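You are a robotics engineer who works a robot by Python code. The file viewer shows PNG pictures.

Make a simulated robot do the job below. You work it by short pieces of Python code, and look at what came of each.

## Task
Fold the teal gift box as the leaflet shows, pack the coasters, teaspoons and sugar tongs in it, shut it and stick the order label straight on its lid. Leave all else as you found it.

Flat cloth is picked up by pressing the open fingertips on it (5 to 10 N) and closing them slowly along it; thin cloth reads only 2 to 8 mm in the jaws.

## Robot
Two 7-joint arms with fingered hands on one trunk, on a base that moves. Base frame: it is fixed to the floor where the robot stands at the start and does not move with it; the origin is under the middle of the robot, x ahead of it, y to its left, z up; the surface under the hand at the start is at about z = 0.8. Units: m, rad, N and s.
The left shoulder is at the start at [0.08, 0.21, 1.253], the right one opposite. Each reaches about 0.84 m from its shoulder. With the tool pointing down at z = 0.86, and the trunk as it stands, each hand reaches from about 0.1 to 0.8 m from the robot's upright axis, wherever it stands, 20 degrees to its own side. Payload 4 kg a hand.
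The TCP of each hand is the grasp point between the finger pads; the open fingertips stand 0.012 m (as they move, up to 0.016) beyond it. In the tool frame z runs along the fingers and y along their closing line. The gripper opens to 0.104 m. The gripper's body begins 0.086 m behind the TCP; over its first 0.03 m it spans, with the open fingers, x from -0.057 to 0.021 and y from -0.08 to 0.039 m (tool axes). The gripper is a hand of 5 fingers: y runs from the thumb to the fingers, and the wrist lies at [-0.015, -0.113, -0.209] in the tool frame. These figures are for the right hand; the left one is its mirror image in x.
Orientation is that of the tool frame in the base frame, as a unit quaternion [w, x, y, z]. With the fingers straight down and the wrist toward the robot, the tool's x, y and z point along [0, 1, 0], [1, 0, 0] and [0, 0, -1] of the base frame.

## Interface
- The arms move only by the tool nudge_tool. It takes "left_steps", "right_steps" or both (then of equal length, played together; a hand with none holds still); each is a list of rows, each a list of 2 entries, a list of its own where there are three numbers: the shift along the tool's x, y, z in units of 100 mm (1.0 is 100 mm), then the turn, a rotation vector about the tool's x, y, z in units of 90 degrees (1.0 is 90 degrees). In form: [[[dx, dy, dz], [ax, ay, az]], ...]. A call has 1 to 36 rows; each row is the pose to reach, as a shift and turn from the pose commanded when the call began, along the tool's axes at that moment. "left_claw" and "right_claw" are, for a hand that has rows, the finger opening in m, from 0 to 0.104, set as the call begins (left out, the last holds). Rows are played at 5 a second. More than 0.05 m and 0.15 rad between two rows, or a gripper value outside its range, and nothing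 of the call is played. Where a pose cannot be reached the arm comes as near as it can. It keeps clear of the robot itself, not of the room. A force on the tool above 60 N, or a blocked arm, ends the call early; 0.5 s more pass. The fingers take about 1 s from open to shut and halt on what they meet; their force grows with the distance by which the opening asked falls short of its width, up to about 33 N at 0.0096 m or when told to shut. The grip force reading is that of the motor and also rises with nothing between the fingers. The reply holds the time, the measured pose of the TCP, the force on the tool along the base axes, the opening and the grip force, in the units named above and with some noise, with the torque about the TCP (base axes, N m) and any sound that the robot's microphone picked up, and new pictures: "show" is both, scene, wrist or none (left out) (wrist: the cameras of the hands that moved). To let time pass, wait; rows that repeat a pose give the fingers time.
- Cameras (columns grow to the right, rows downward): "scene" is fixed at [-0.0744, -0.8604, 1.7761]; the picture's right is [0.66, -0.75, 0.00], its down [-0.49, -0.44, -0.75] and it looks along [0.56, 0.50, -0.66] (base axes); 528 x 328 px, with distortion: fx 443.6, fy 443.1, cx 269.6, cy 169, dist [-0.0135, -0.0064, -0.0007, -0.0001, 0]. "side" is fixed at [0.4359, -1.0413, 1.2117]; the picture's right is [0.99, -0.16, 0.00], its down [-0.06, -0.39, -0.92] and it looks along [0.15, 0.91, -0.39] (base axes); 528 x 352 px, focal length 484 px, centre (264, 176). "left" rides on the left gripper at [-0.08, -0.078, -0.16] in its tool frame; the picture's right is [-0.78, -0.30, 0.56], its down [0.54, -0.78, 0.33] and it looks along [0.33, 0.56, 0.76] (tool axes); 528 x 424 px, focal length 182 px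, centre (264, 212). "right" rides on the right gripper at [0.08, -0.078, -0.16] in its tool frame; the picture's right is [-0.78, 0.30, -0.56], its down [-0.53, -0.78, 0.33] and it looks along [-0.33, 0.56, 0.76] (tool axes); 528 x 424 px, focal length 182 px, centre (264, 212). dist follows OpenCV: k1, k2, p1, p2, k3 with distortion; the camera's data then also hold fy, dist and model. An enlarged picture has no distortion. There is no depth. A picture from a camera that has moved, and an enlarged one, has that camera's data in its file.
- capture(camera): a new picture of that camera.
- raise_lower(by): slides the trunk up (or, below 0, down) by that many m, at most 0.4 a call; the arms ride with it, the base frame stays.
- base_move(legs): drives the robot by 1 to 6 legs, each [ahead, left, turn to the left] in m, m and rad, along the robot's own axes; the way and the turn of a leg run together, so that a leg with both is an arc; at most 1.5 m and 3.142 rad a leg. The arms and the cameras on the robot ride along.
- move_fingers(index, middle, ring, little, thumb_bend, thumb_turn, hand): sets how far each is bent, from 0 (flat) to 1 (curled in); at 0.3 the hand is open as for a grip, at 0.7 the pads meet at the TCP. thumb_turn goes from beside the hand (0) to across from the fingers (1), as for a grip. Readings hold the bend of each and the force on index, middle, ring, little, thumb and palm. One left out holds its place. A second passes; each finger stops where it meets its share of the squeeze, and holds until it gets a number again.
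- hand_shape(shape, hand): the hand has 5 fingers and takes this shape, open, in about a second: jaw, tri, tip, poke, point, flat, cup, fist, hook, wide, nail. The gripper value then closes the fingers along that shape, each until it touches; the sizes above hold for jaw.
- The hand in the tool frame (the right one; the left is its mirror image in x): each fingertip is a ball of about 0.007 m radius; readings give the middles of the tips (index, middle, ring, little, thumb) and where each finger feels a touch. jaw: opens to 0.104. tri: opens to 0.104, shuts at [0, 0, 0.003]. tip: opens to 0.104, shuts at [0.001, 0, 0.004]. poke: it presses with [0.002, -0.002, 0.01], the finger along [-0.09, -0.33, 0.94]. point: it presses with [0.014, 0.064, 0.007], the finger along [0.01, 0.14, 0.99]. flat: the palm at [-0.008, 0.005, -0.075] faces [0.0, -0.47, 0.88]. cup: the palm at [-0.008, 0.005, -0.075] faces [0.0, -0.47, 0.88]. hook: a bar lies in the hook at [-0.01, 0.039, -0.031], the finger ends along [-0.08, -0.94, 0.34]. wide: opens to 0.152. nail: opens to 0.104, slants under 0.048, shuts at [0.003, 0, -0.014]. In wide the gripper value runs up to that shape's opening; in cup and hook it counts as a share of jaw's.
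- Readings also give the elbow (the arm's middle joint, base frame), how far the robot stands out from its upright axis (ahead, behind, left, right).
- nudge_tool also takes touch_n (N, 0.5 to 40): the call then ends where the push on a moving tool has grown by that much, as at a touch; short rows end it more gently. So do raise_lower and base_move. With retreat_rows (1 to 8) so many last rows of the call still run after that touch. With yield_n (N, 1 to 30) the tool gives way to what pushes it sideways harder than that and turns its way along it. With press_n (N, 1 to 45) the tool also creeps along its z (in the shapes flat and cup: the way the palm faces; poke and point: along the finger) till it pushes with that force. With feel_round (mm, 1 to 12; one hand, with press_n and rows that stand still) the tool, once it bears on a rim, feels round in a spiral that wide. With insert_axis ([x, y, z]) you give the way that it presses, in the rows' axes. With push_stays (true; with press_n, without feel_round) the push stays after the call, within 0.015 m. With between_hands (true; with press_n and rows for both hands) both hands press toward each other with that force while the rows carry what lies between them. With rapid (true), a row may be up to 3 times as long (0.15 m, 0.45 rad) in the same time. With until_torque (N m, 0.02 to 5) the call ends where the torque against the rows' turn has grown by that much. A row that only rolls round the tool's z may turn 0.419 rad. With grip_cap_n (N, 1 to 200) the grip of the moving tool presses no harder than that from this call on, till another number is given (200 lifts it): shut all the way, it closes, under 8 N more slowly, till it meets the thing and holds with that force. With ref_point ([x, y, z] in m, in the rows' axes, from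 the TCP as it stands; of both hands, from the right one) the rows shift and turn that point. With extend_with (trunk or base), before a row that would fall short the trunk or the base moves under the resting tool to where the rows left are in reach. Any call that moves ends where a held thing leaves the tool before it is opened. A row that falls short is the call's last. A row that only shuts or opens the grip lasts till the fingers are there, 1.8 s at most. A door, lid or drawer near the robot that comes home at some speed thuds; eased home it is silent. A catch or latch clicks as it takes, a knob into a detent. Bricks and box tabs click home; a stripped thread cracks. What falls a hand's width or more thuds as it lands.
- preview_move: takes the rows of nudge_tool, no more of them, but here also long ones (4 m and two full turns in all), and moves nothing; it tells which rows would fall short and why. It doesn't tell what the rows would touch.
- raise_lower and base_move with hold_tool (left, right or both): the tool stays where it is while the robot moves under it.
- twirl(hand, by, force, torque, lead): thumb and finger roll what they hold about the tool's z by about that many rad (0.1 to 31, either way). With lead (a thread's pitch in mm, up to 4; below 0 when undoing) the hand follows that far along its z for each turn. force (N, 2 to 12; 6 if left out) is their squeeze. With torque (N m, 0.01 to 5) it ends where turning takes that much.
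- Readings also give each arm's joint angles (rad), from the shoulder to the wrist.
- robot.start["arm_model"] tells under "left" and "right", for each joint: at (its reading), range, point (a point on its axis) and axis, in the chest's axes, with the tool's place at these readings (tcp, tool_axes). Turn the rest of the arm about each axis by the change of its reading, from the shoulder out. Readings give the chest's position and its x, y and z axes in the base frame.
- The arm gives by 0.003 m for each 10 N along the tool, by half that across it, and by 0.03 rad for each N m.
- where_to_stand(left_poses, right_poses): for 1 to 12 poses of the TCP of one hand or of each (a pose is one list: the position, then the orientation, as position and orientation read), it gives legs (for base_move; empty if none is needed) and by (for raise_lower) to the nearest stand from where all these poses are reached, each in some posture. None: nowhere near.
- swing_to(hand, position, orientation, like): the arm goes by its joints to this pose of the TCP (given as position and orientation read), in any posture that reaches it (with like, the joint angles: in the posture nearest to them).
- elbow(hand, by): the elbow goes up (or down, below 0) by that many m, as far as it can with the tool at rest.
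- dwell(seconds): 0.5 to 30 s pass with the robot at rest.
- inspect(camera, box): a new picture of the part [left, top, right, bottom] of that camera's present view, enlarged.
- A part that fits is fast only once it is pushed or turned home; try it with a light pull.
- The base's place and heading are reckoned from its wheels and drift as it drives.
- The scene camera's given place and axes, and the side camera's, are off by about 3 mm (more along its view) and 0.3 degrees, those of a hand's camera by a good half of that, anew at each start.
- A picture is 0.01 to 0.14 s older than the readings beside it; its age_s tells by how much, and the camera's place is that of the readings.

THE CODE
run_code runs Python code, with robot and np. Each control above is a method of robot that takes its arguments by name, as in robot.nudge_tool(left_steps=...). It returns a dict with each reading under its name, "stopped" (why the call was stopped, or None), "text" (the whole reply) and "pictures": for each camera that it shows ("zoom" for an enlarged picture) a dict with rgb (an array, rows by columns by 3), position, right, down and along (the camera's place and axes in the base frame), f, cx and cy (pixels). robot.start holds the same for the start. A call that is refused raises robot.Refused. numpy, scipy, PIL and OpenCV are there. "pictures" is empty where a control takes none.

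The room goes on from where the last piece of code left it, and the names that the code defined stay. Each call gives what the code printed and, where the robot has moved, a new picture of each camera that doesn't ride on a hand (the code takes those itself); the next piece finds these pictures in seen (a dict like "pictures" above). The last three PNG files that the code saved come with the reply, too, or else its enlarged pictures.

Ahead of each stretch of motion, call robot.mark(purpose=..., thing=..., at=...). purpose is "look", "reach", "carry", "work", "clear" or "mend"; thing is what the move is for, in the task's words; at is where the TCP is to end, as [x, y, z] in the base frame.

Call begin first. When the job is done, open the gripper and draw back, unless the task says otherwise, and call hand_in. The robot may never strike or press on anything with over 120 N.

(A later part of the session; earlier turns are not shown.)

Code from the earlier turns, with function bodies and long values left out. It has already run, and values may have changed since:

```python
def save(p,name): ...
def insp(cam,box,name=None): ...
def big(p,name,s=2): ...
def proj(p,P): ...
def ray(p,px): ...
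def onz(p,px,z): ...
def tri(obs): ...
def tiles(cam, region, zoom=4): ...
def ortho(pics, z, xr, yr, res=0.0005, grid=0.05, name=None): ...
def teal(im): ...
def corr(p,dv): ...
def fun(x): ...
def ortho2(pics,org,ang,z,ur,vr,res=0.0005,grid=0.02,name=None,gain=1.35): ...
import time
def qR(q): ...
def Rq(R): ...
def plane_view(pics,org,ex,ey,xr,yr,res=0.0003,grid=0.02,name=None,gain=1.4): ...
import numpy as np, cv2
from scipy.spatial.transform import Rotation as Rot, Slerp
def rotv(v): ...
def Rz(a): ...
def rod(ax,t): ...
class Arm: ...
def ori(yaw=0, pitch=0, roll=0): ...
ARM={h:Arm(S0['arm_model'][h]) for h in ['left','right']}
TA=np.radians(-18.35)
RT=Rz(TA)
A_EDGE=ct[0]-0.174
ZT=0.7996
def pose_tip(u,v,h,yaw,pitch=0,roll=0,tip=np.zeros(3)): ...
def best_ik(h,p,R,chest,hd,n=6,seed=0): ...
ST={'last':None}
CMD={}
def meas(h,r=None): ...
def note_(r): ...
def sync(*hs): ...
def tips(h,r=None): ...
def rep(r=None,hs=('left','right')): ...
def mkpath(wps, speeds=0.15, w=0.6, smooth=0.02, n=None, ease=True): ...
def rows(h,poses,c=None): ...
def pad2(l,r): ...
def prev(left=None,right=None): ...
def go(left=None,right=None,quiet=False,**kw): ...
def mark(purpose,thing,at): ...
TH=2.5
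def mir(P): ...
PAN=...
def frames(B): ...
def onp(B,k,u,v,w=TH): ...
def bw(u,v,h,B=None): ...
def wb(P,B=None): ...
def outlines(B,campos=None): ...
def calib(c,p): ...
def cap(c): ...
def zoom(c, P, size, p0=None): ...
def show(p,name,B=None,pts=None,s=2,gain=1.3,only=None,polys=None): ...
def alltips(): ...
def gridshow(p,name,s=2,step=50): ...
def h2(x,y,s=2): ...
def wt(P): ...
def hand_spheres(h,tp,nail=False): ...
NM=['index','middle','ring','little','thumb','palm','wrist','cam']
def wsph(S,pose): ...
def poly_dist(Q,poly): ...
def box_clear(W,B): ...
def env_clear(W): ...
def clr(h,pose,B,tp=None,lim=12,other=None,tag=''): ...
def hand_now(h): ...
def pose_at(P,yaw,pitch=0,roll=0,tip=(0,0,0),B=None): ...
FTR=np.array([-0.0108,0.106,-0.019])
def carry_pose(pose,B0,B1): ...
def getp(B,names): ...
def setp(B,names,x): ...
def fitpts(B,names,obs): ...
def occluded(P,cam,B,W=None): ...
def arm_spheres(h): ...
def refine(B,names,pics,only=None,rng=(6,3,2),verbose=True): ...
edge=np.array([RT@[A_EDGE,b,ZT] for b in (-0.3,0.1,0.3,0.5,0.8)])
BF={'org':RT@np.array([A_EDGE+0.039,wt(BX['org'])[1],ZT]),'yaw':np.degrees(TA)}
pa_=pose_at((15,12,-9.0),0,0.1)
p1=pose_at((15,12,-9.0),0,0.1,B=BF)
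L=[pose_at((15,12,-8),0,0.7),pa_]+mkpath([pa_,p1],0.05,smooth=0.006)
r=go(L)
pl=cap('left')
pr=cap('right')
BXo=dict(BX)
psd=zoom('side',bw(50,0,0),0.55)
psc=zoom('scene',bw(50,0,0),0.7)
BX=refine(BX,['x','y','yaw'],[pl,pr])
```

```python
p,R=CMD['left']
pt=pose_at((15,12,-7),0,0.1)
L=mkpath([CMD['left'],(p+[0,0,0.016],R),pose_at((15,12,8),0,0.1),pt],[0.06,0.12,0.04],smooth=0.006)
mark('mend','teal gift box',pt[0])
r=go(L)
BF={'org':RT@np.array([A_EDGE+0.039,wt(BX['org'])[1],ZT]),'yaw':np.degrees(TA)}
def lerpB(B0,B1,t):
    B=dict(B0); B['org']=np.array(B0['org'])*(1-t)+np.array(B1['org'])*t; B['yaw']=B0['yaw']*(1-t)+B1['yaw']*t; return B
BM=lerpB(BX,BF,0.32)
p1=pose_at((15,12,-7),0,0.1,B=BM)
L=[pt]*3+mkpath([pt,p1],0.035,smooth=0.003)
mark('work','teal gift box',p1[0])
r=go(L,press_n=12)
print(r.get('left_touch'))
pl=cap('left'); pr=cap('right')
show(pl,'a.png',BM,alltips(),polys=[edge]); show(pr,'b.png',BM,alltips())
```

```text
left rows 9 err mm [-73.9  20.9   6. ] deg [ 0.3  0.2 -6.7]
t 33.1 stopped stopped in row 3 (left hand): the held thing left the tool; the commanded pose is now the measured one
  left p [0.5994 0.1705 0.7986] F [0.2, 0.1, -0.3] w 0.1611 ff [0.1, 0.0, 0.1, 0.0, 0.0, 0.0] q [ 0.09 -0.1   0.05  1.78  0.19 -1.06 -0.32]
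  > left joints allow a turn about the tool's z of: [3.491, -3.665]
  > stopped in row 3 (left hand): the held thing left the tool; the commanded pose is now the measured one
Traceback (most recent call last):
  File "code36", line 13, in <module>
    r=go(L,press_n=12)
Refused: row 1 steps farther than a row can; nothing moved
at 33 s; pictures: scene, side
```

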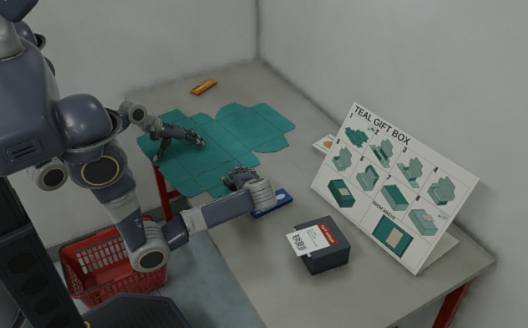

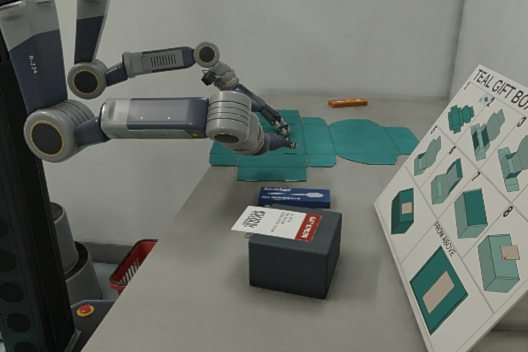

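```python
class Halt(Exception): pass
_go=go
def go(left=None,right=None,ok=False,**kw):
    r=_go(left,right,**kw)
    if r['stopped'] and not ok and 'touch_n' not in kw: raise Halt(r['stopped'])
    return r
sync('left'); p,R=CMD['left']
L=mkpath([CMD['left'],(p+[0.008,0,0.009],R),pose_at((15,12,8),0,0.1),pt],[0.06,0.12,0.04],smooth=0.006)
mark('mend','teal gift box',pt[0])
r=go(L)
L=[pt]*3+mkpath([pt,p1],0.035,smooth=0.003)
mark('work','teal gift box',p1[0])
r=go(L,press_n=12)
print(r.get('left_touch'))
pl=cap('left'); pr=cap('right')
show(pl,'a.png',BM,alltips(),polys=[edge]); show(pr,'b.png',BM,alltips())
```

```text
left rows 8 err mm [-0.3 -1.   1.7] deg [-0.4 -0.4  0.1]
t 35.2 stopped None
  left p [0.673  0.1486 0.7943] F [-1.0, -0.2, 4.5] w 0.1618 ff [0.0, 2.3, 0.0, 0.0, 2.1, 0.1] q [ 0.04  0.13  0.01  1.54  0.06 -1.02 -0.09]
  > left joints allow a turn about the tool's z of: [2.967, -2.967]
left rows 9 err mm [ 3.5 -1.1 -0.5] deg [-0.3 -0.8  0.3]
t 37.5 stopped None
  left p [0.6534 0.1557 0.7921] F [4.2, -1.0, 14.8] w 0.1623 ff [0.0, 6.2, 0.0, 0.0, 8.3, 0.1] q [ 0.06  0.06  0.02  1.61  0.1  -1.01 -0.16]
  > left joints allow a turn about the tool's z of: [3.142, -3.142]
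[None, [0.0097, 0.0994, -0.0077], None, None, [-0.0013, -0.0847, -0.0111]]
at 37 s; pictures: scene, side, a.png, b.png
```

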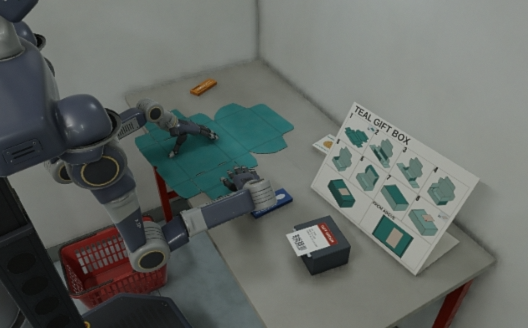

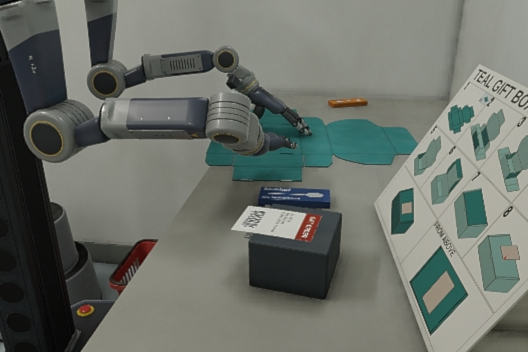

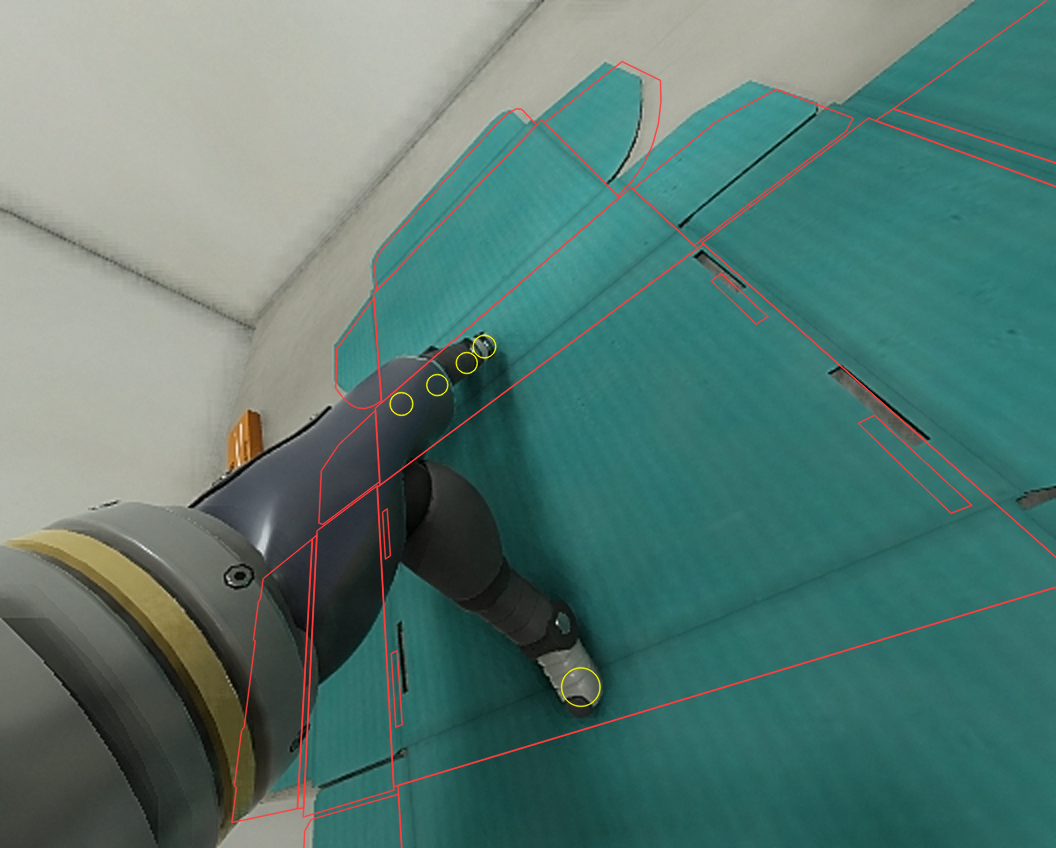

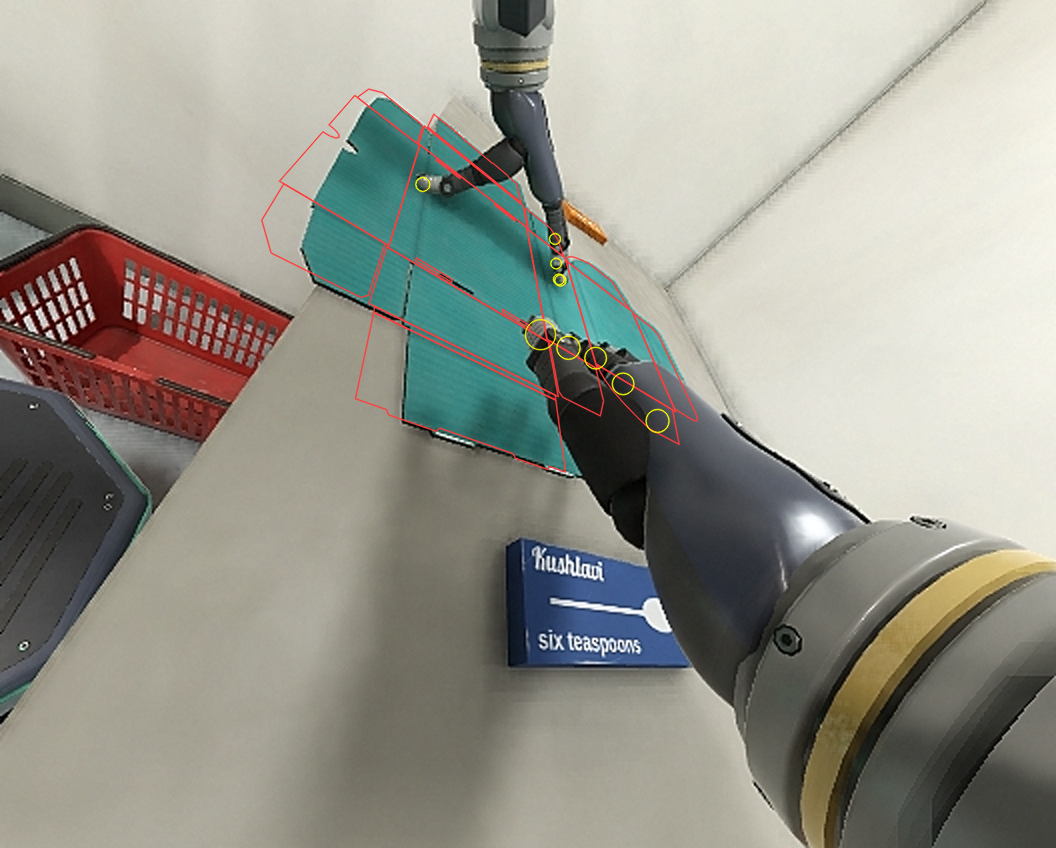

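```python
BX=fitpts(BX,['x','y','yaw'],[(pl,'base',(42,-116.6,TH),h2(720,271)),(pl,'base',(-42,-116.6,TH),h2(879,404)),(pl,'base',(-42,116.6,TH),h2(403,658)),(pl,'dustR',(277,-176,TH),h2(605,63))])
psd=zoom('side',bw(50,0,0),0.55); psc=zoom('scene',bw(50,0,0),0.7)
for p in (pl,pr,psd,psc): refine(BX,['x','y','yaw'],[p])
BX=refine(BX,['x','y','yaw'],[pl,pr])
print(wt(BX['org'])-[A_EDGE,0,0]); print(np.round(wb(edge),0))
lib6=r'''
def panel_dist(W,B,k):
    R,t=frames(B)[k]; L=(W[:,:3]-t)@R*1000
    d=np.hypot(poly_dist(L[:,:2],PAN[k][3]),np.maximum(np.abs(L[:,2]-TH/2)-TH/2,0))-W[:,3]*1000
    i=d.argmin(); return d[i],int(W[i,4]),L[i]
def touch_pose(S,R,tip,B,k,uv,gap=0,side=-1,sel=None):
    # hand with orientation R whose point tip faces the panel point uv from the outer (-1) or inner (+1) side, pushed up to it
    Rp,t=frames(B)[k]; n=Rp[:,2]*side; P=t+Rp@np.array([uv[0],uv[1],TH/2])/1000
    s=0.08; SS=S if sel is None else S[np.isin(S[:,4],sel)]
    for i in range(40):
        pose=(P+n*s-R@np.array(tip),R); d,f,L=panel_dist(wsph(SS,pose),B,k)
        if abs(d-gap)<0.1 or s<-0.02: break
        s-=(d-gap)/1000*0.9
    return pose,NM[f],np.round(L[:2])
def W_(B,**k):
    B=dict(B); B.update(k); return B
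def chest():
    r=ST['last']; return np.array(r['chest position']),np.array(r['chest axes']).T
def armpath(h,poses,q0=None):
    c,Rc=chest(); q=np.array(ST['last'][h+'_joint angles'] if q0 is None else q0); out=[]
    for p,R in poses:
        q,e,pts=ARM[h].ik(Rc.T@(p-c),Rc.T@R,q,it=15); out.append((q.copy(),e,c+pts@Rc.T))
    return out
def armsph(pts): return np.array([[*(pts[5]+(pts[3]-pts[5])*t),0.055,6] for t in np.linspace(0,1,10)])
'''
open('lib6.py','w').write(lib6); exec(lib6)
WIDE_L=[[-0.0055,0.0808,-0.0126],[0.0107,0.0809,-0.0113],[0.0276,0.0785,-0.013],[0.0455,0.0746,-0.0331],[-0.0003,-0.0832,-0.0153]]
FLAT_R=ST['last']['right_fingertips']; SR=hand_spheres('right',FLAT_R); SLw=hand_spheres('left',WIDE_L)
hold=pose_at((-8,10,-8),-75,2.0)
Lp=mkpath([CMD['left'],(CMD['left'][0]+[0,0,0.02],CMD['left'][1]),pose_at((-8,10,12),-75,2.0),hold],[0.06,0.12,0.04],smooth=0.006)
al=armpath('left',Lp); print('left q',np.round(al[-1][0],2),al[-1][1],np.round(al[-1][2][3],2))
WL=np.vstack([wsph(SLw,hold),armsph(al[-1][2])])
arc=[]
for th in [-8,0,15,30,45,60,75,90,105,120]:
    Bt=W_(BX,front=th); R=ori(BX['yaw']+45,np.interp(th,[0,60,120],[30,25,10]))
    pose,f,L=touch_pose(SR,R,FTR,Bt,'front',(np.interp(th,[0,60,120],[-136,-134,-134]),-35))
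    arc.append(pose); clr('right',pose,Bt,lim=14,other=WL,tag='%d %s %s |'%(th,f,L))
clr('left',hold,W_(BX,front=120),tp=WIDE_L,lim=15,tag='left')
```

```text
fit {'x': np.float64(645.5), 'y': np.float64(141.0), 'yaw': np.float64(-11.7)} res [-0.5 -0.6  0.1 -0.  -0.7  0.7  0.1 -0.9]
refine {'x': 645.8, 'y': 141.4, 'yaw': -11.8} n 241 med 0.26
refine {'x': 648.5, 'y': 144.8, 'yaw': -11.7} n 429 med 0.28
refine {'x': 646.9, 'y': 143.0, 'yaw': -11.6} n 260 med 0.24
refine {'x': 647.0, 'y': 143.0, 'yaw': -11.5} n 383 med 0.25
refine {'x': 647.5, 'y': 141.2, 'yaw': -11.8} n 660 med 0.43
[0.10870227 0.33789617 0.7996    ]
[[-181. -621.    0.]
 [-135. -224.    0.]
 [-112.  -25.    0.]
 [ -89.  173.    0.]
 [ -55.  472.    0.]]
left q [ 0.29  0.43  0.02  1.16  0.67 -1.63 -1.61] 8.137379479226138e-08 [0.35 0.24 0.97]
-8 little [-149. -110.] | table:little -2 front:little 0 eFR:little 4
0 little [-152. -110.] | front:little 0 table:little 2 eFR:little 5
15 little [-156. -110.] | front:little 0 table:little 5 eFR:little 6
30 little [-155. -107.] | front:little 0 eFR:little 7 table:little 10
45 ring [-129.  -58.] | front:ring 0 eFR:little 9
60 ring [-130.  -58.] | front:ring 0 eFR:little 14
75 ring [-133.  -58.] | front:ring 0
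90 ring [-136.  -57.] | front:ring 0
105 ring [-139.  -57.] | front:ring 0
120 ring [-141.  -57.] | front:ring 0
left base:thumb -5 table:thumb -3 front:thumb 9
at 37 s; pictures: 216_zoom.png, 218_zoom.png
```

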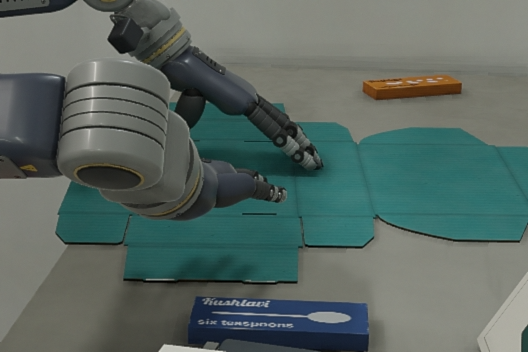

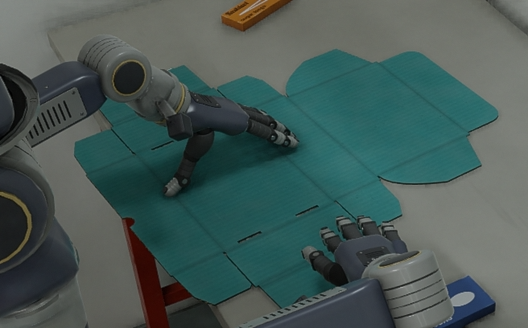

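```python
BX=setp(BX,['x','y','yaw'],[646.8,142.0,-11.7])
hold=pose_at((-5,10,-8),-75,2.0)
arc=[]; ths=[-10,0,15,30,45,60,75,90,105,120]
for th in ths:
    Bt=W_(BX,front=th); R=ori(BX['yaw']+35,np.interp(th,[0,60,120],[30,25,10]))
    pose,f,L=touch_pose(SR,R,FTR,Bt,'front',(np.interp(th,[0,60,120],[-138,-135,-135]),np.interp(th,[0,60,120],[5,-10,-25])))
    arc.append(pose); clr('right',pose,Bt,lim=14,other=WL,tag='%d %s %s |'%(th,f,L))
w1=pose_at((-120,-130,75),55,22,0,FTR); w2=pose_at((-195,-35,40),38,28,0,FTR); w3=pose_at((-190,-25,-22),35,30,0,FTR)
Rr=mkpath([CMD['right'],w1,w2,w3,arc[0]],[0.16,0.14,0.10,0.07],smooth=0.012)
print(len(Rr))
for i,ps_ in enumerate(Rr): clr('right',ps_,BX,lim=15,other=WL,tag=str(i))
ar=armpath('right',Rr+arc); print(np.round(ar[len(Rr)-1][0],2),np.round(ar[len(Rr)-1][2][[3,5]],2),max(a[1] for a in ar))
prev(None,Rr+arc)
```

```text
-10 little [-157.  -62.] | front:little 0 table:ring 10
0 ring [-154.  -33.] | front:ring 0
15 ring [-155.  -36.] | front:ring 0
30 ring [-151.  -37.] | front:ring 0
45 ring [-133.  -30.] | front:ring 0
60 ring [-133.  -34.] | front:ring 0
75 ring [-135.  -37.] | front:ring 0
90 ring [-137.  -41.] | front:ring 0 OTHER-wrist:cam 12
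105 ring [-139.  -45.] | front:ring 0 OTHER-wrist:cam 7
120 ring [-140.  -48.] | front:ring 0 OTHER-wrist:cam 8
22
0 
1 
2 
3 
4 
5 
6 
7 
8 
9 
10 
11 
12 
13 
14 
15 
16 
17 
18 
19 front:ring 14
20 front:little 10 table:ring 12
21 front:little 9 table:ring 10
[ 0.53 -0.35 -1.35  1.03  0.85  0.44 -1.04] [[ 0.08 -0.13  0.97]
 [ 0.26  0.06  0.82]] 0.02585037386689694
preview: every row is in reach
right fingertips at the last pose, as now bent (base frame): [[0.56, 0.146, 0.854], [0.58, 0.13, 0.854], [0.58, 0.106, 0.858], [0.568, 0.077, 0.866], [0.511, 0.156, 0.874]]
at 37 s; pictures: scene, side
```

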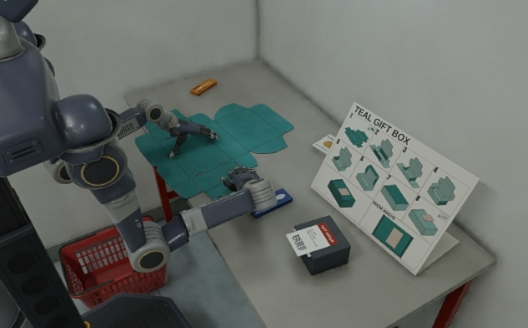

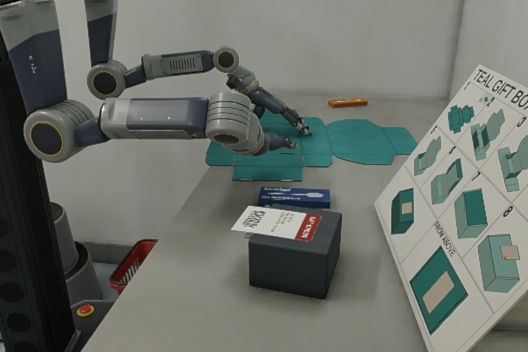

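```python
def front_arc(ths,B):
    out=[]
    for th in ths:
        Bt=W_(B,front=th); R=ori(B['yaw']+35,np.interp(th,[0,60,120],[22,20,12]))
        pose,f,L=touch_pose(SR,R,FTR,Bt,'front',(np.interp(th,[0,60,120],[-136,-134,-134]),np.interp(th,[0,40,120],[5,-10,-45])))
        out.append(pose)
    return out
arc=front_arc(ths,BX)
for th,pose in zip(ths,arc): clr('right',pose,W_(BX,front=th),lim=14,other=WL,tag='%d %s'%(th,np.round(wb(pose[0]+pose[1]@FTR))))
w1=pose_at((-120,-130,75),55,18,0,FTR); w2=pose_at((-190,-35,35),38,22,0,FTR); w3=pose_at((-185,-22,-26),35,22,0,FTR)
Rr=mkpath([CMD['right'],w1,w2],[0.17,0.14],smooth=0.015)
p,R=CMD['left']; hov=pose_at((-5,10,18),-75,2.0)
Lp=mkpath([CMD['left'],(p+[0.003,0,0.028],R),hov],[0.06,0.12],smooth=0.008,n=len(Rr))
print(len(Rr)); prev(Lp,Rr)
mark('reach','teal gift box',w2[0])
r=go(Lp,Rr,left_claw=0.152)
sync(); print(r['left_fingertips'])
pl=cap('left'); pr=cap('right')
for p in (pl,pr): refine(BX,['x','y','yaw'],[p])
show(pl,'a.png',BX,alltips(),polys=[edge]); show(pr,'b.png',BX,alltips(),polys=[edge])
```

```text
-10 [-128.    5.  -47.] front:little 0 table:ring 10
0 [-136.    5.  -28.] front:little 0 table:ring 13
15 [-139.   -1.   -5.] front:little 0
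30 [-135.   -6.   16.] front:little 0
45 [-127.  -12.   31.] front:ring 0
60 [-118.  -19.   42.] front:ring 0
75 [-107.  -25.   51.] front:ring 0
90 [-93. -32.  56.] front:ring 0
105 [-77. -38.  57.] front:ring 0
120 [-62. -45.  54.] front:ring 0
14
preview: right hand would fall short: row 13 (row 13: the arm would meet the robot's body; short by 0.021 m and 0.035 rad; the last pose is in reach with the trunk moved by -0.05 m; with extend_with the robot looks for a place from which the rows are in reach)
left fingertips at the last pose, as now bent (base frame): [[0.634, 0.062, 0.833], [0.654, 0.055, 0.825], [0.677, 0.063, 0.831], [0.69, 0.079, 0.85], [0.635, 0.239, 0.824]]
right fingertips at the last pose, as now bent (base frame): [[0.431, 0.161, 0.832], [0.452, 0.146, 0.834], [0.452, 0.122, 0.836], [0.441, 0.092, 0.839], [0.379, 0.167, 0.842]]
left rows 14 err mm [-4.3  0.3 -7.2] deg [0.  1.  1.6]
right rows 14 err mm [  5.6 -12.3   7.4] deg [-0.4  0.4  1.9]
t 41.7 stopped None
  left p [0.6396 0.1531 0.8104] F [0.4, -0.6, 0.5] w 0.1514 ff [0.0, 0.0, 0.0, 0.1, 0.0, 0.0] q [ 0.28  0.42  0.02  1.24  0.67 -1.68 -1.54]
  right p [0.3727 0.1032 0.7847] F [0.5, 0.1, 0.4] w 0.0001 ff [0.1, 0.0, 0.0, 0.0, 0.1, 0.1] q [ 0.25 -0.8  -0.76  1.67 -0.25 -0.09 -0.36]
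  > right hand out of reach, approached as far as the arm can: row 13 (row 13: the arm would meet the robot's body; short by 0.011 m and 0.017 rad)
  > left joints allow a turn about the tool's z of: [1.92, -4.538]
  > right joints allow a turn about the tool's z of: [0.0, -3.316]
[[-0.0059, 0.0824, -0.0145], [0.0109, 0.0835, -0.0126], [0.0274, 0.0839, -0.017], [0.046, 0.0776, -0.0379], [-0.0001, -0.0835, -0.0159]]
refine {'x': 649.3, 'y': 140.6, 'yaw': -11.8} n 233 med 0.22
refine {'x': 656.2, 'y': 153.8, 'yaw': -11.6} n 323 med 0.35
at 42 s; pictures: scene, side, a.png, b.png
```

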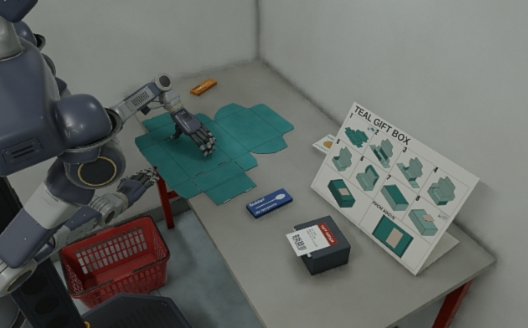

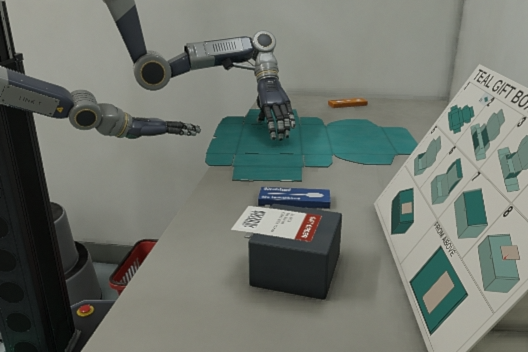

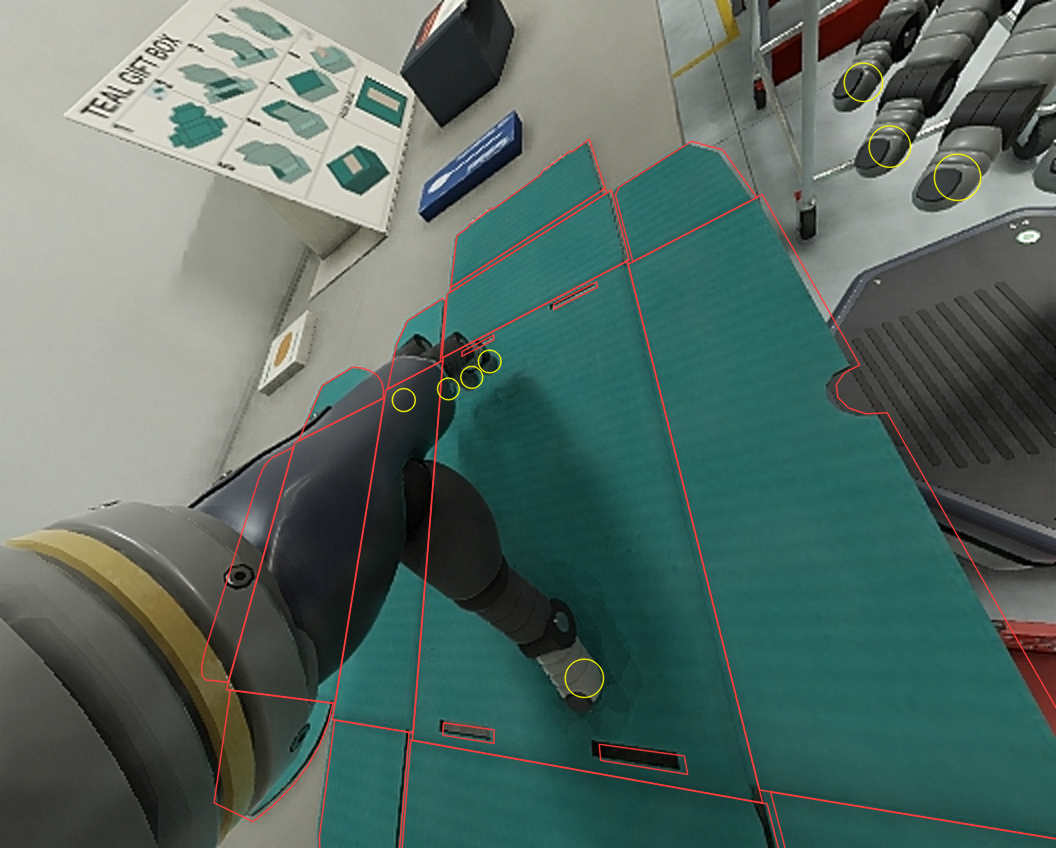

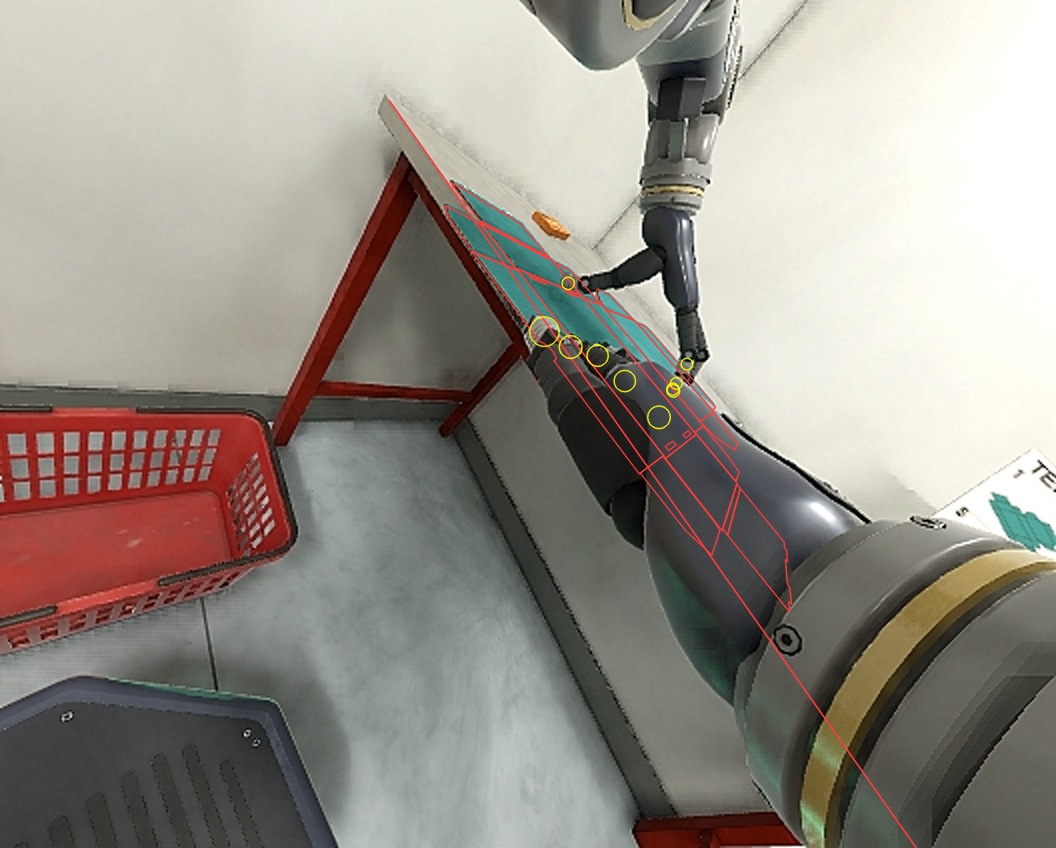

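```python
z=[[[0,0,0],[0,0,0]]]
rp=robot.preview_move(left_steps=z,right_steps=z); print(rp.keys()); print(rp['text'])
rc=robot.capture(camera='right'); print(rc.keys()); print(rc['text'])
print(np.round(tips('right'),4)); print(np.round(tips('left'),4))
```

```text
dict_keys(['stopped', 'text', 'every row is in reach', 'left fingertips at the last pose, as now bent (base frame)', 'right fingertips at the last pose, as now bent (base frame)', 'pictures'])
every row is in reach
left fingertips at the last pose, as now bent (base frame): [[0.641, 0.071, 0.827], [0.658, 0.071, 0.825], [0.675, 0.073, 0.829], [0.693, 0.081, 0.85], [0.633, 0.236, 0.822]]
right fingertips at the last pose, as now bent (base frame): [[0.436, 0.148, 0.836], [0.457, 0.135, 0.839], [0.459, 0.111, 0.84], [0.448, 0.08, 0.843], [0.384, 0.153, 0.847]]
dict_keys(['stopped', 'text', 'taken', 'pictures'])
taken
[[0.437  0.1503 0.8381]
 [0.4585 0.1372 0.841 ]
 [0.4606 0.113  0.8426]
 [0.4497 0.0825 0.8462]
 [0.3851 0.1554 0.8496]]
[[0.641  0.071  0.8277]
 [0.6578 0.0713 0.8256]
 [0.6744 0.0725 0.8297]
 [0.6927 0.0811 0.8501]
 [0.6325 0.2368 0.8235]]
at 42 s; pictures: scene, side
```

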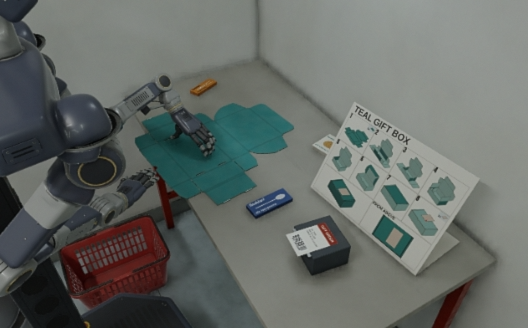

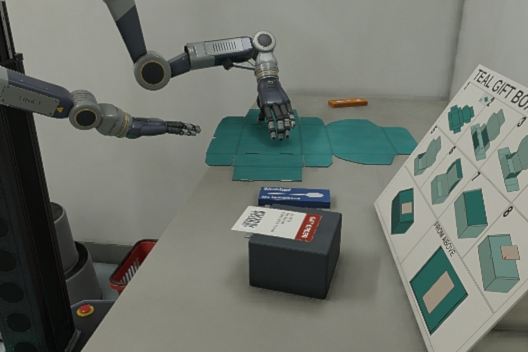

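```python
lib7=r'''
TIPS={}
def cmdsync(hs=('left','right')):
    def pv(row):
        r=robot.preview_move(**{h+'_steps':[row] for h in hs})
        return {h:np.array(r[h+' fingertips at the last pose, as now bent (base frame)']) for h in hs}
    T0=pv([[0,0,0],[0,0,0]]); Tr=[pv([[0,0,0],list(2*np.eye(3)[i])]) for i in range(3)]; Ts=[pv([list(5*np.eye(3)[i]),[0,0,0]]) for i in range(2)]
    for h in hs:
        p=(T0[h]+sum(t[h] for t in Tr)).mean(0)/4
        x=(Ts[0][h]-T0[h]).mean(0); y=(Ts[1][h]-T0[h]).mean(0); u,_,vt=np.linalg.svd(np.array([x,y,np.cross(x,y)*2]).T); R=u@vt
        CMD[h]=(p,R); TIPS[h]=(T0[h]-p)@R
def okprev(left=None,right=None,verbose=True):
    left,right=pad2(left,right); a={}
    if left: a['left_steps']=rows('left',left)
    if right: a['right_steps']=rows('right',right)
    t=robot.preview_move(**a)['text']; ok=t.startswith('every row is in reach')
    if not ok and verbose: print('PREVIEW',[l for l in t.split('\n') if 'fingertips' not in l])
    return ok
def go(left=None,right=None,ok=False,force=False,**kw):
    if not force and not okprev(left,right): raise Halt('preview')
    r=_go(left,right,**kw)
    if r['stopped'] or any(k in kw for k in('press_n','yield_n')) or 'out of reach' in r['text']: cmdsync([h for h,p in(('left',left),('right',right)) if p])
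    if r['stopped'] and not ok and 'touch_n' not in kw: raise Halt(r['stopped'])
    return r
'''
open('lib7.py','w').write(lib7); exec(lib7)
t0=time.time(); cmdsync(); print(time.time()-t0)
for h in CMD:
    p,R=meas(h); print(h,np.round((CMD[h][0]-p)*1000,1),np.round(np.degrees(Rot.from_matrix(CMD[h][1]@R.T).as_rotvec()),2),np.round(TIPS[h],4))
BX=setp(BX,['x','y','yaw'],[648.0,141.5,-11.7])
arc=front_arc(ths,BX)
w3=pose_at((-183,-22,-28),35,22,0,FTR)
Rr=mkpath([CMD['right'],w3,arc[0]],[0.10,0.06],smooth=0.008)
print(okprev(None,Rr),okprev(None,Rr+arc))
for i,ps_ in enumerate(Rr): clr('right',ps_,BX,lim=15,tag=str(i))
```

```text
6.312061309814453
left [ 0.5  0.3 -0.4] [ 0.14 -0.3  -0.05] [[-0.0062  0.0827 -0.0144]
 [ 0.0107  0.0841 -0.0126]
 [ 0.0278  0.0836 -0.0168]
 [ 0.0461  0.0779 -0.0382]
 [-0.0002 -0.0825 -0.0146]]
right [-1.3 -1.9 -2.6] [0.21 0.06 0.04] [[ 0.0106  0.0933 -0.0211]
 [-0.0108  0.1059 -0.0194]
 [-0.0329  0.0973 -0.0238]
 [-0.0549  0.0757 -0.0356]
 [ 0.0397  0.0569 -0.0473]]
True True
0 
1 
2 
3 
4 
5 
6 
7 
8 
9 front:little 12 table:ring 14
10 table:ring 10 front:little 12
11 table:ring 9 front:little 12
at 42 s; pictures: scene, side
```

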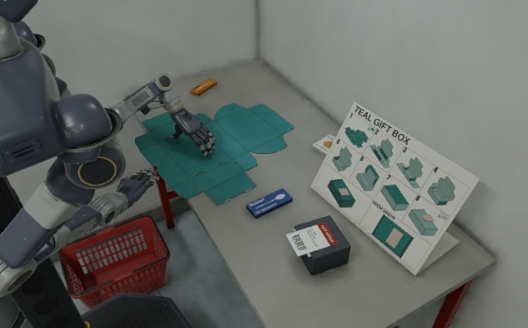

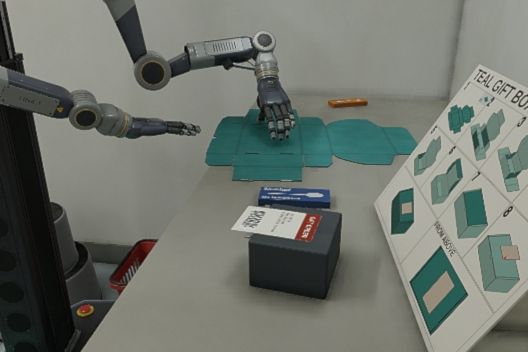

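```python
hold=pose_at((-5,10,-7.5),-75,1.5)
under=pose_at((-138,3,-42),35,22,0,FTR); w3=pose_at((-183,-22,-30),35,22,0,FTR)
clr('right',under,BX,lim=20)
Rr=mkpath([CMD['right'],w3,under],[0.10,0.06],smooth=0.008)
Lp=mkpath([CMD['left'],pose_at((-5,10,0),-75,1.5),hold],[0.02,0.01],smooth=0.001,n=len(Rr))
mark('reach','teal gift box',under[0])
r=go(Lp,Rr)
print(r.get('left_touch'),r.get('right_touch'))
print(np.round(wb(tips('right'))))
show(zoom('side',bw(-80,0,0),0.4),'a.png',BX,alltips()); show(cap('left'),'b.png',BX,alltips())
```

```text
front:little 11 table:ring 15
left rows 11 err mm [0.1 0.4 1.6] deg [ 0.5 -0.1  0.3]
right rows 11 err mm [-0.2 -0.6  1.1] deg [-0.   0.1  0.1]
t 46.6 stopped None
  left p [0.6452 0.1527 0.7937] F [-0.6, -0.2, 4.8] w 0.1514 ff [0.1, 0.8, 0.0, 0.0, 4.3, 0.1] q [ 0.28  0.43  0.01  1.18  0.66 -1.63 -1.59]
  right p [0.4253 0.1457 0.7014] F [-0.1, 0.4, -0.7] w 0.0001 ff [0.1, 0.0, 0.0, 0.0, 0.0, 0.1] q [-0.47 -0.01 -0.93  1.17 -1.21 -0.74  1.59]
  > left joints allow a turn about the tool's z of: [1.745, -4.363]
  > right joints allow a turn about the tool's z of: [1.571, -0.349]
[None, [0.0083, 0.0878, -0.0075], None, None, [-0.0002, -0.0838, -0.0101]] None
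[[-161.   13.  -43.]
 [-138.    3.  -41.]
 [-133.  -21.  -40.]
 [-140.  -53.  -36.]
 [-213.   12.  -33.]]
at 47 s; pictures: scene, side, a.png, b.png
```

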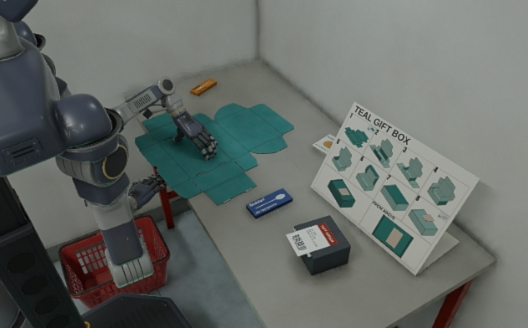

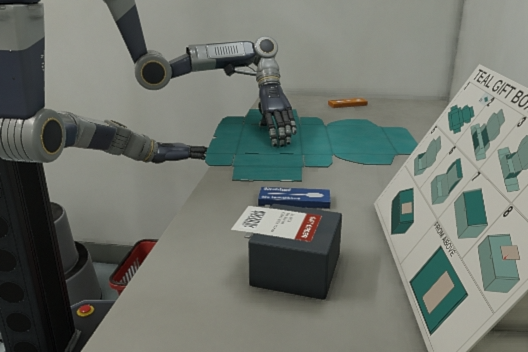

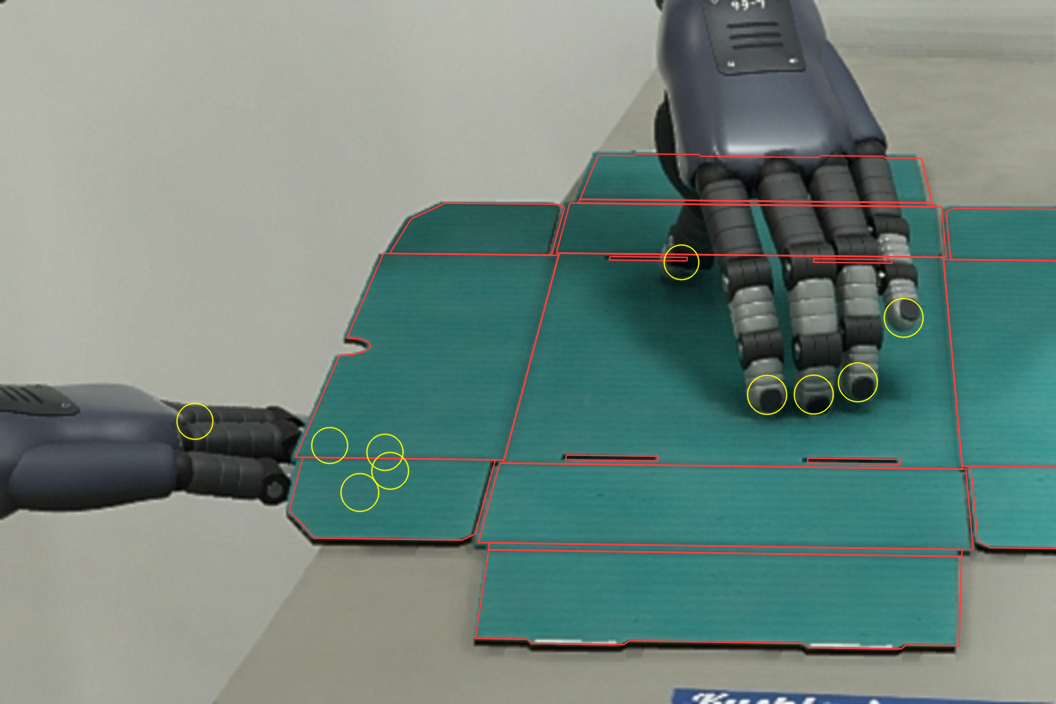

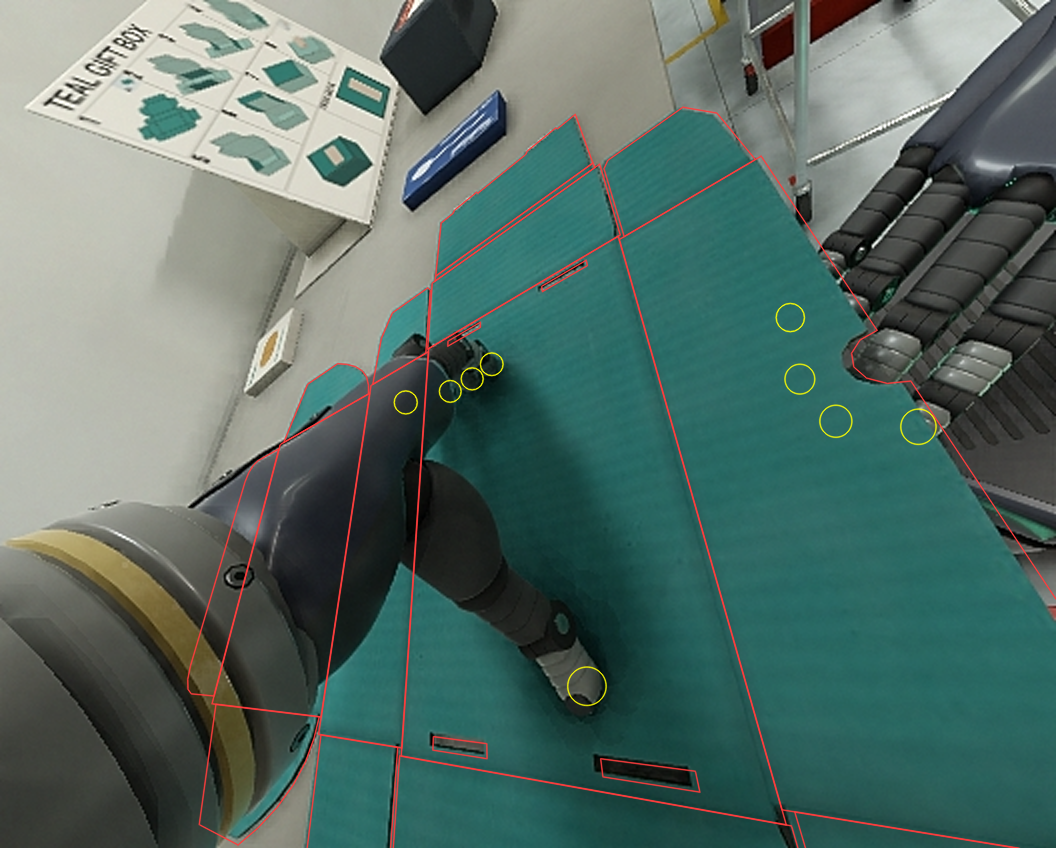

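```python
hold=pose_at((-5,10,-10),-75,0.3)
ths=[0,10,20,30,45,60,75,90,105,118]
arc=front_arc(ths,BX)
Rr=mkpath([CMD['right']]+arc,0.06,smooth=0.004); Rr+=[Rr[-1]]*2
Lp=[hold]*len(Rr)
print(len(Rr))
mark('work','teal gift box',arc[-1][0])
r=go(Lp,Rr)
print(r.get('left_touch'),r.get('right_touch'),[l for l in r['text'].split('\n') if 'mean' in l])
BX['front']=118
psd=zoom('side',bw(-60,0,20),0.4); pl=cap('left')
show(psd,'a.png',BX,alltips()); show(pl,'b.png',BX,alltips())
```

```text
17
left rows 17 err mm [2.3 0.2 5.2] deg [-0.8 -0.5 -0.2]
right rows 17 err mm [-0.3 -0.3 -0.5] deg [-0.  -0.3  0.3]
t 50.5 stopped None
  left p [0.6474 0.1525 0.7948] F [2.0, -0.6, 9.2] w 0.1513 ff [0.1, 6.5, 0.1, 0.1, 2.7, 0.0] q [ 0.28  0.43  0.01  1.18  0.66 -1.62 -1.6 ]
  right p [0.4805 0.0815 0.813 ] F [-3.8, 0.8, -1.2] w 0.0001 ff [0.0, 0.0, 4.7, 0.0, 0.1, 0.1] q [-0.35 -0.1  -0.63  1.71 -0.45 -0.84  0.52]
  > left joints allow a turn about the tool's z of: [1.745, -4.363]
  > right joints allow a turn about the tool's z of: [1.396, -4.014]
[None, [0.0079, 0.0866, -0.007], None, None, [-0.0011, -0.0843, -0.0093]] [None, None, [-0.0398, 0.108, -0.0278], None, None] ['left_mean force: [1.96, -0.78, 8.94]', 'right_mean force: [-3.76, 0.99, -1.78]']
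at 51 s; pictures: scene, side, a.png, b.png
```

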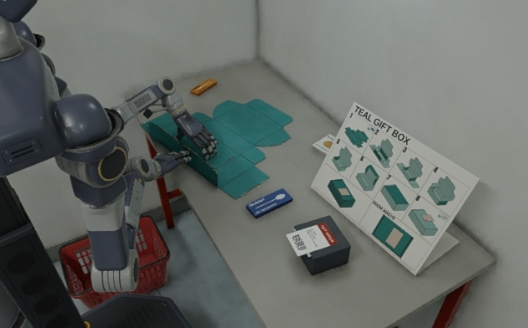

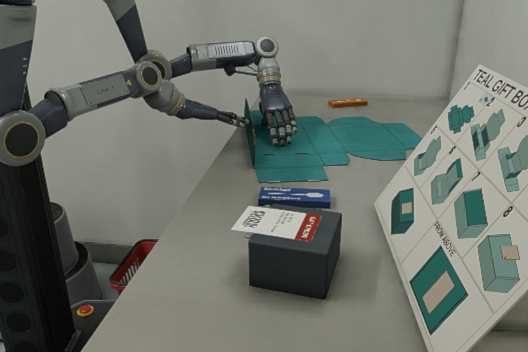

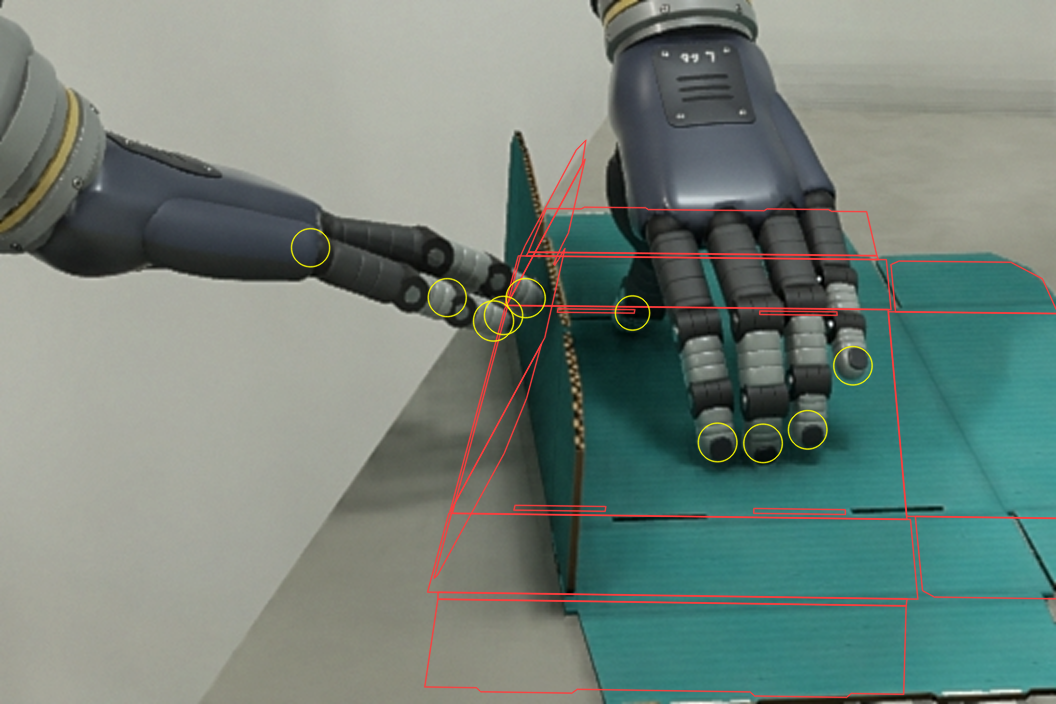

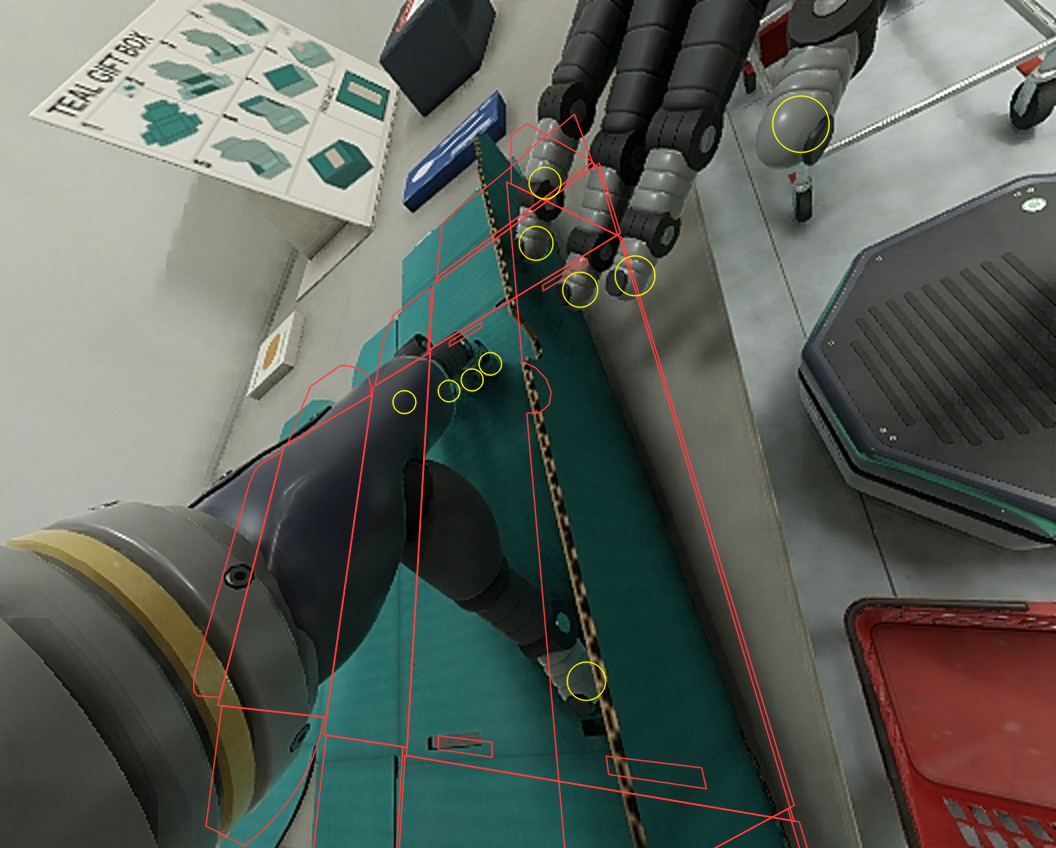

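```python
B1=fitpts(W_(BX,front=95),['x','y','yaw','front'],[(psd,'base',(42,-116.6,TH),h2(897,510)),(psd,'base',(-42,-116.6,TH),h2(659,518)),(pl,'base',(42,116.6,TH),h2(454,742)),(psd,'eFL',(-134.5,194.5,TH/2),h2(517,131)),(psd,'eFR',(-134.5,-194.5,TH/2),h2(580,448)),(pl,'eFR',(-134.5,-194.5,TH/2),h2(477,136))])
psc=zoom('scene',bw(50,0,0),0.7); pr=cap('right')
B1=refine(B1,['x','y','yaw','front','eFL','eFR'],[pl,psd,psc]); BX=B1
print(wt(BX['org'])-[A_EDGE,0,0]); print(np.round(wb(tips('left')))); print(np.round(wb(tips('right'))))
show(psd,'a.png',BX,alltips()); show(psc,'b.png',BX,alltips()); show(pr,'c.png',BX,alltips())
```

```text
fit {'x': np.float64(667.0), 'y': np.float64(133.4), 'yaw': np.float64(-4.4), 'front': np.float64(95.5)} res [ 0.7  0.   0.3 -0.2  0.6  1.7  0.7  7.   1.   0.8  4.9 -0.7]
refine {'x': 666.9, 'y': 134.3, 'yaw': -4.1, 'front': 96.2, 'eFL': -0.9, 'eFR': 1.0} n 922 med 0.29
[0.12934813 0.33739748 0.7996    ]
[[-16. -65.  11.]
 [  0. -64.  10.]
 [ 17. -63.  14.]
 [ 34. -54.  35.]
 [-33. 100.  10.]]
[[-111.  -16.   54.]
 [ -91.  -30.   50.]
 [ -85.  -53.   64.]
 [ -97.  -83.   65.]
 [-161.  -10.   72.]]
at 51 s; pictures: a.png, b.png, c.png
```

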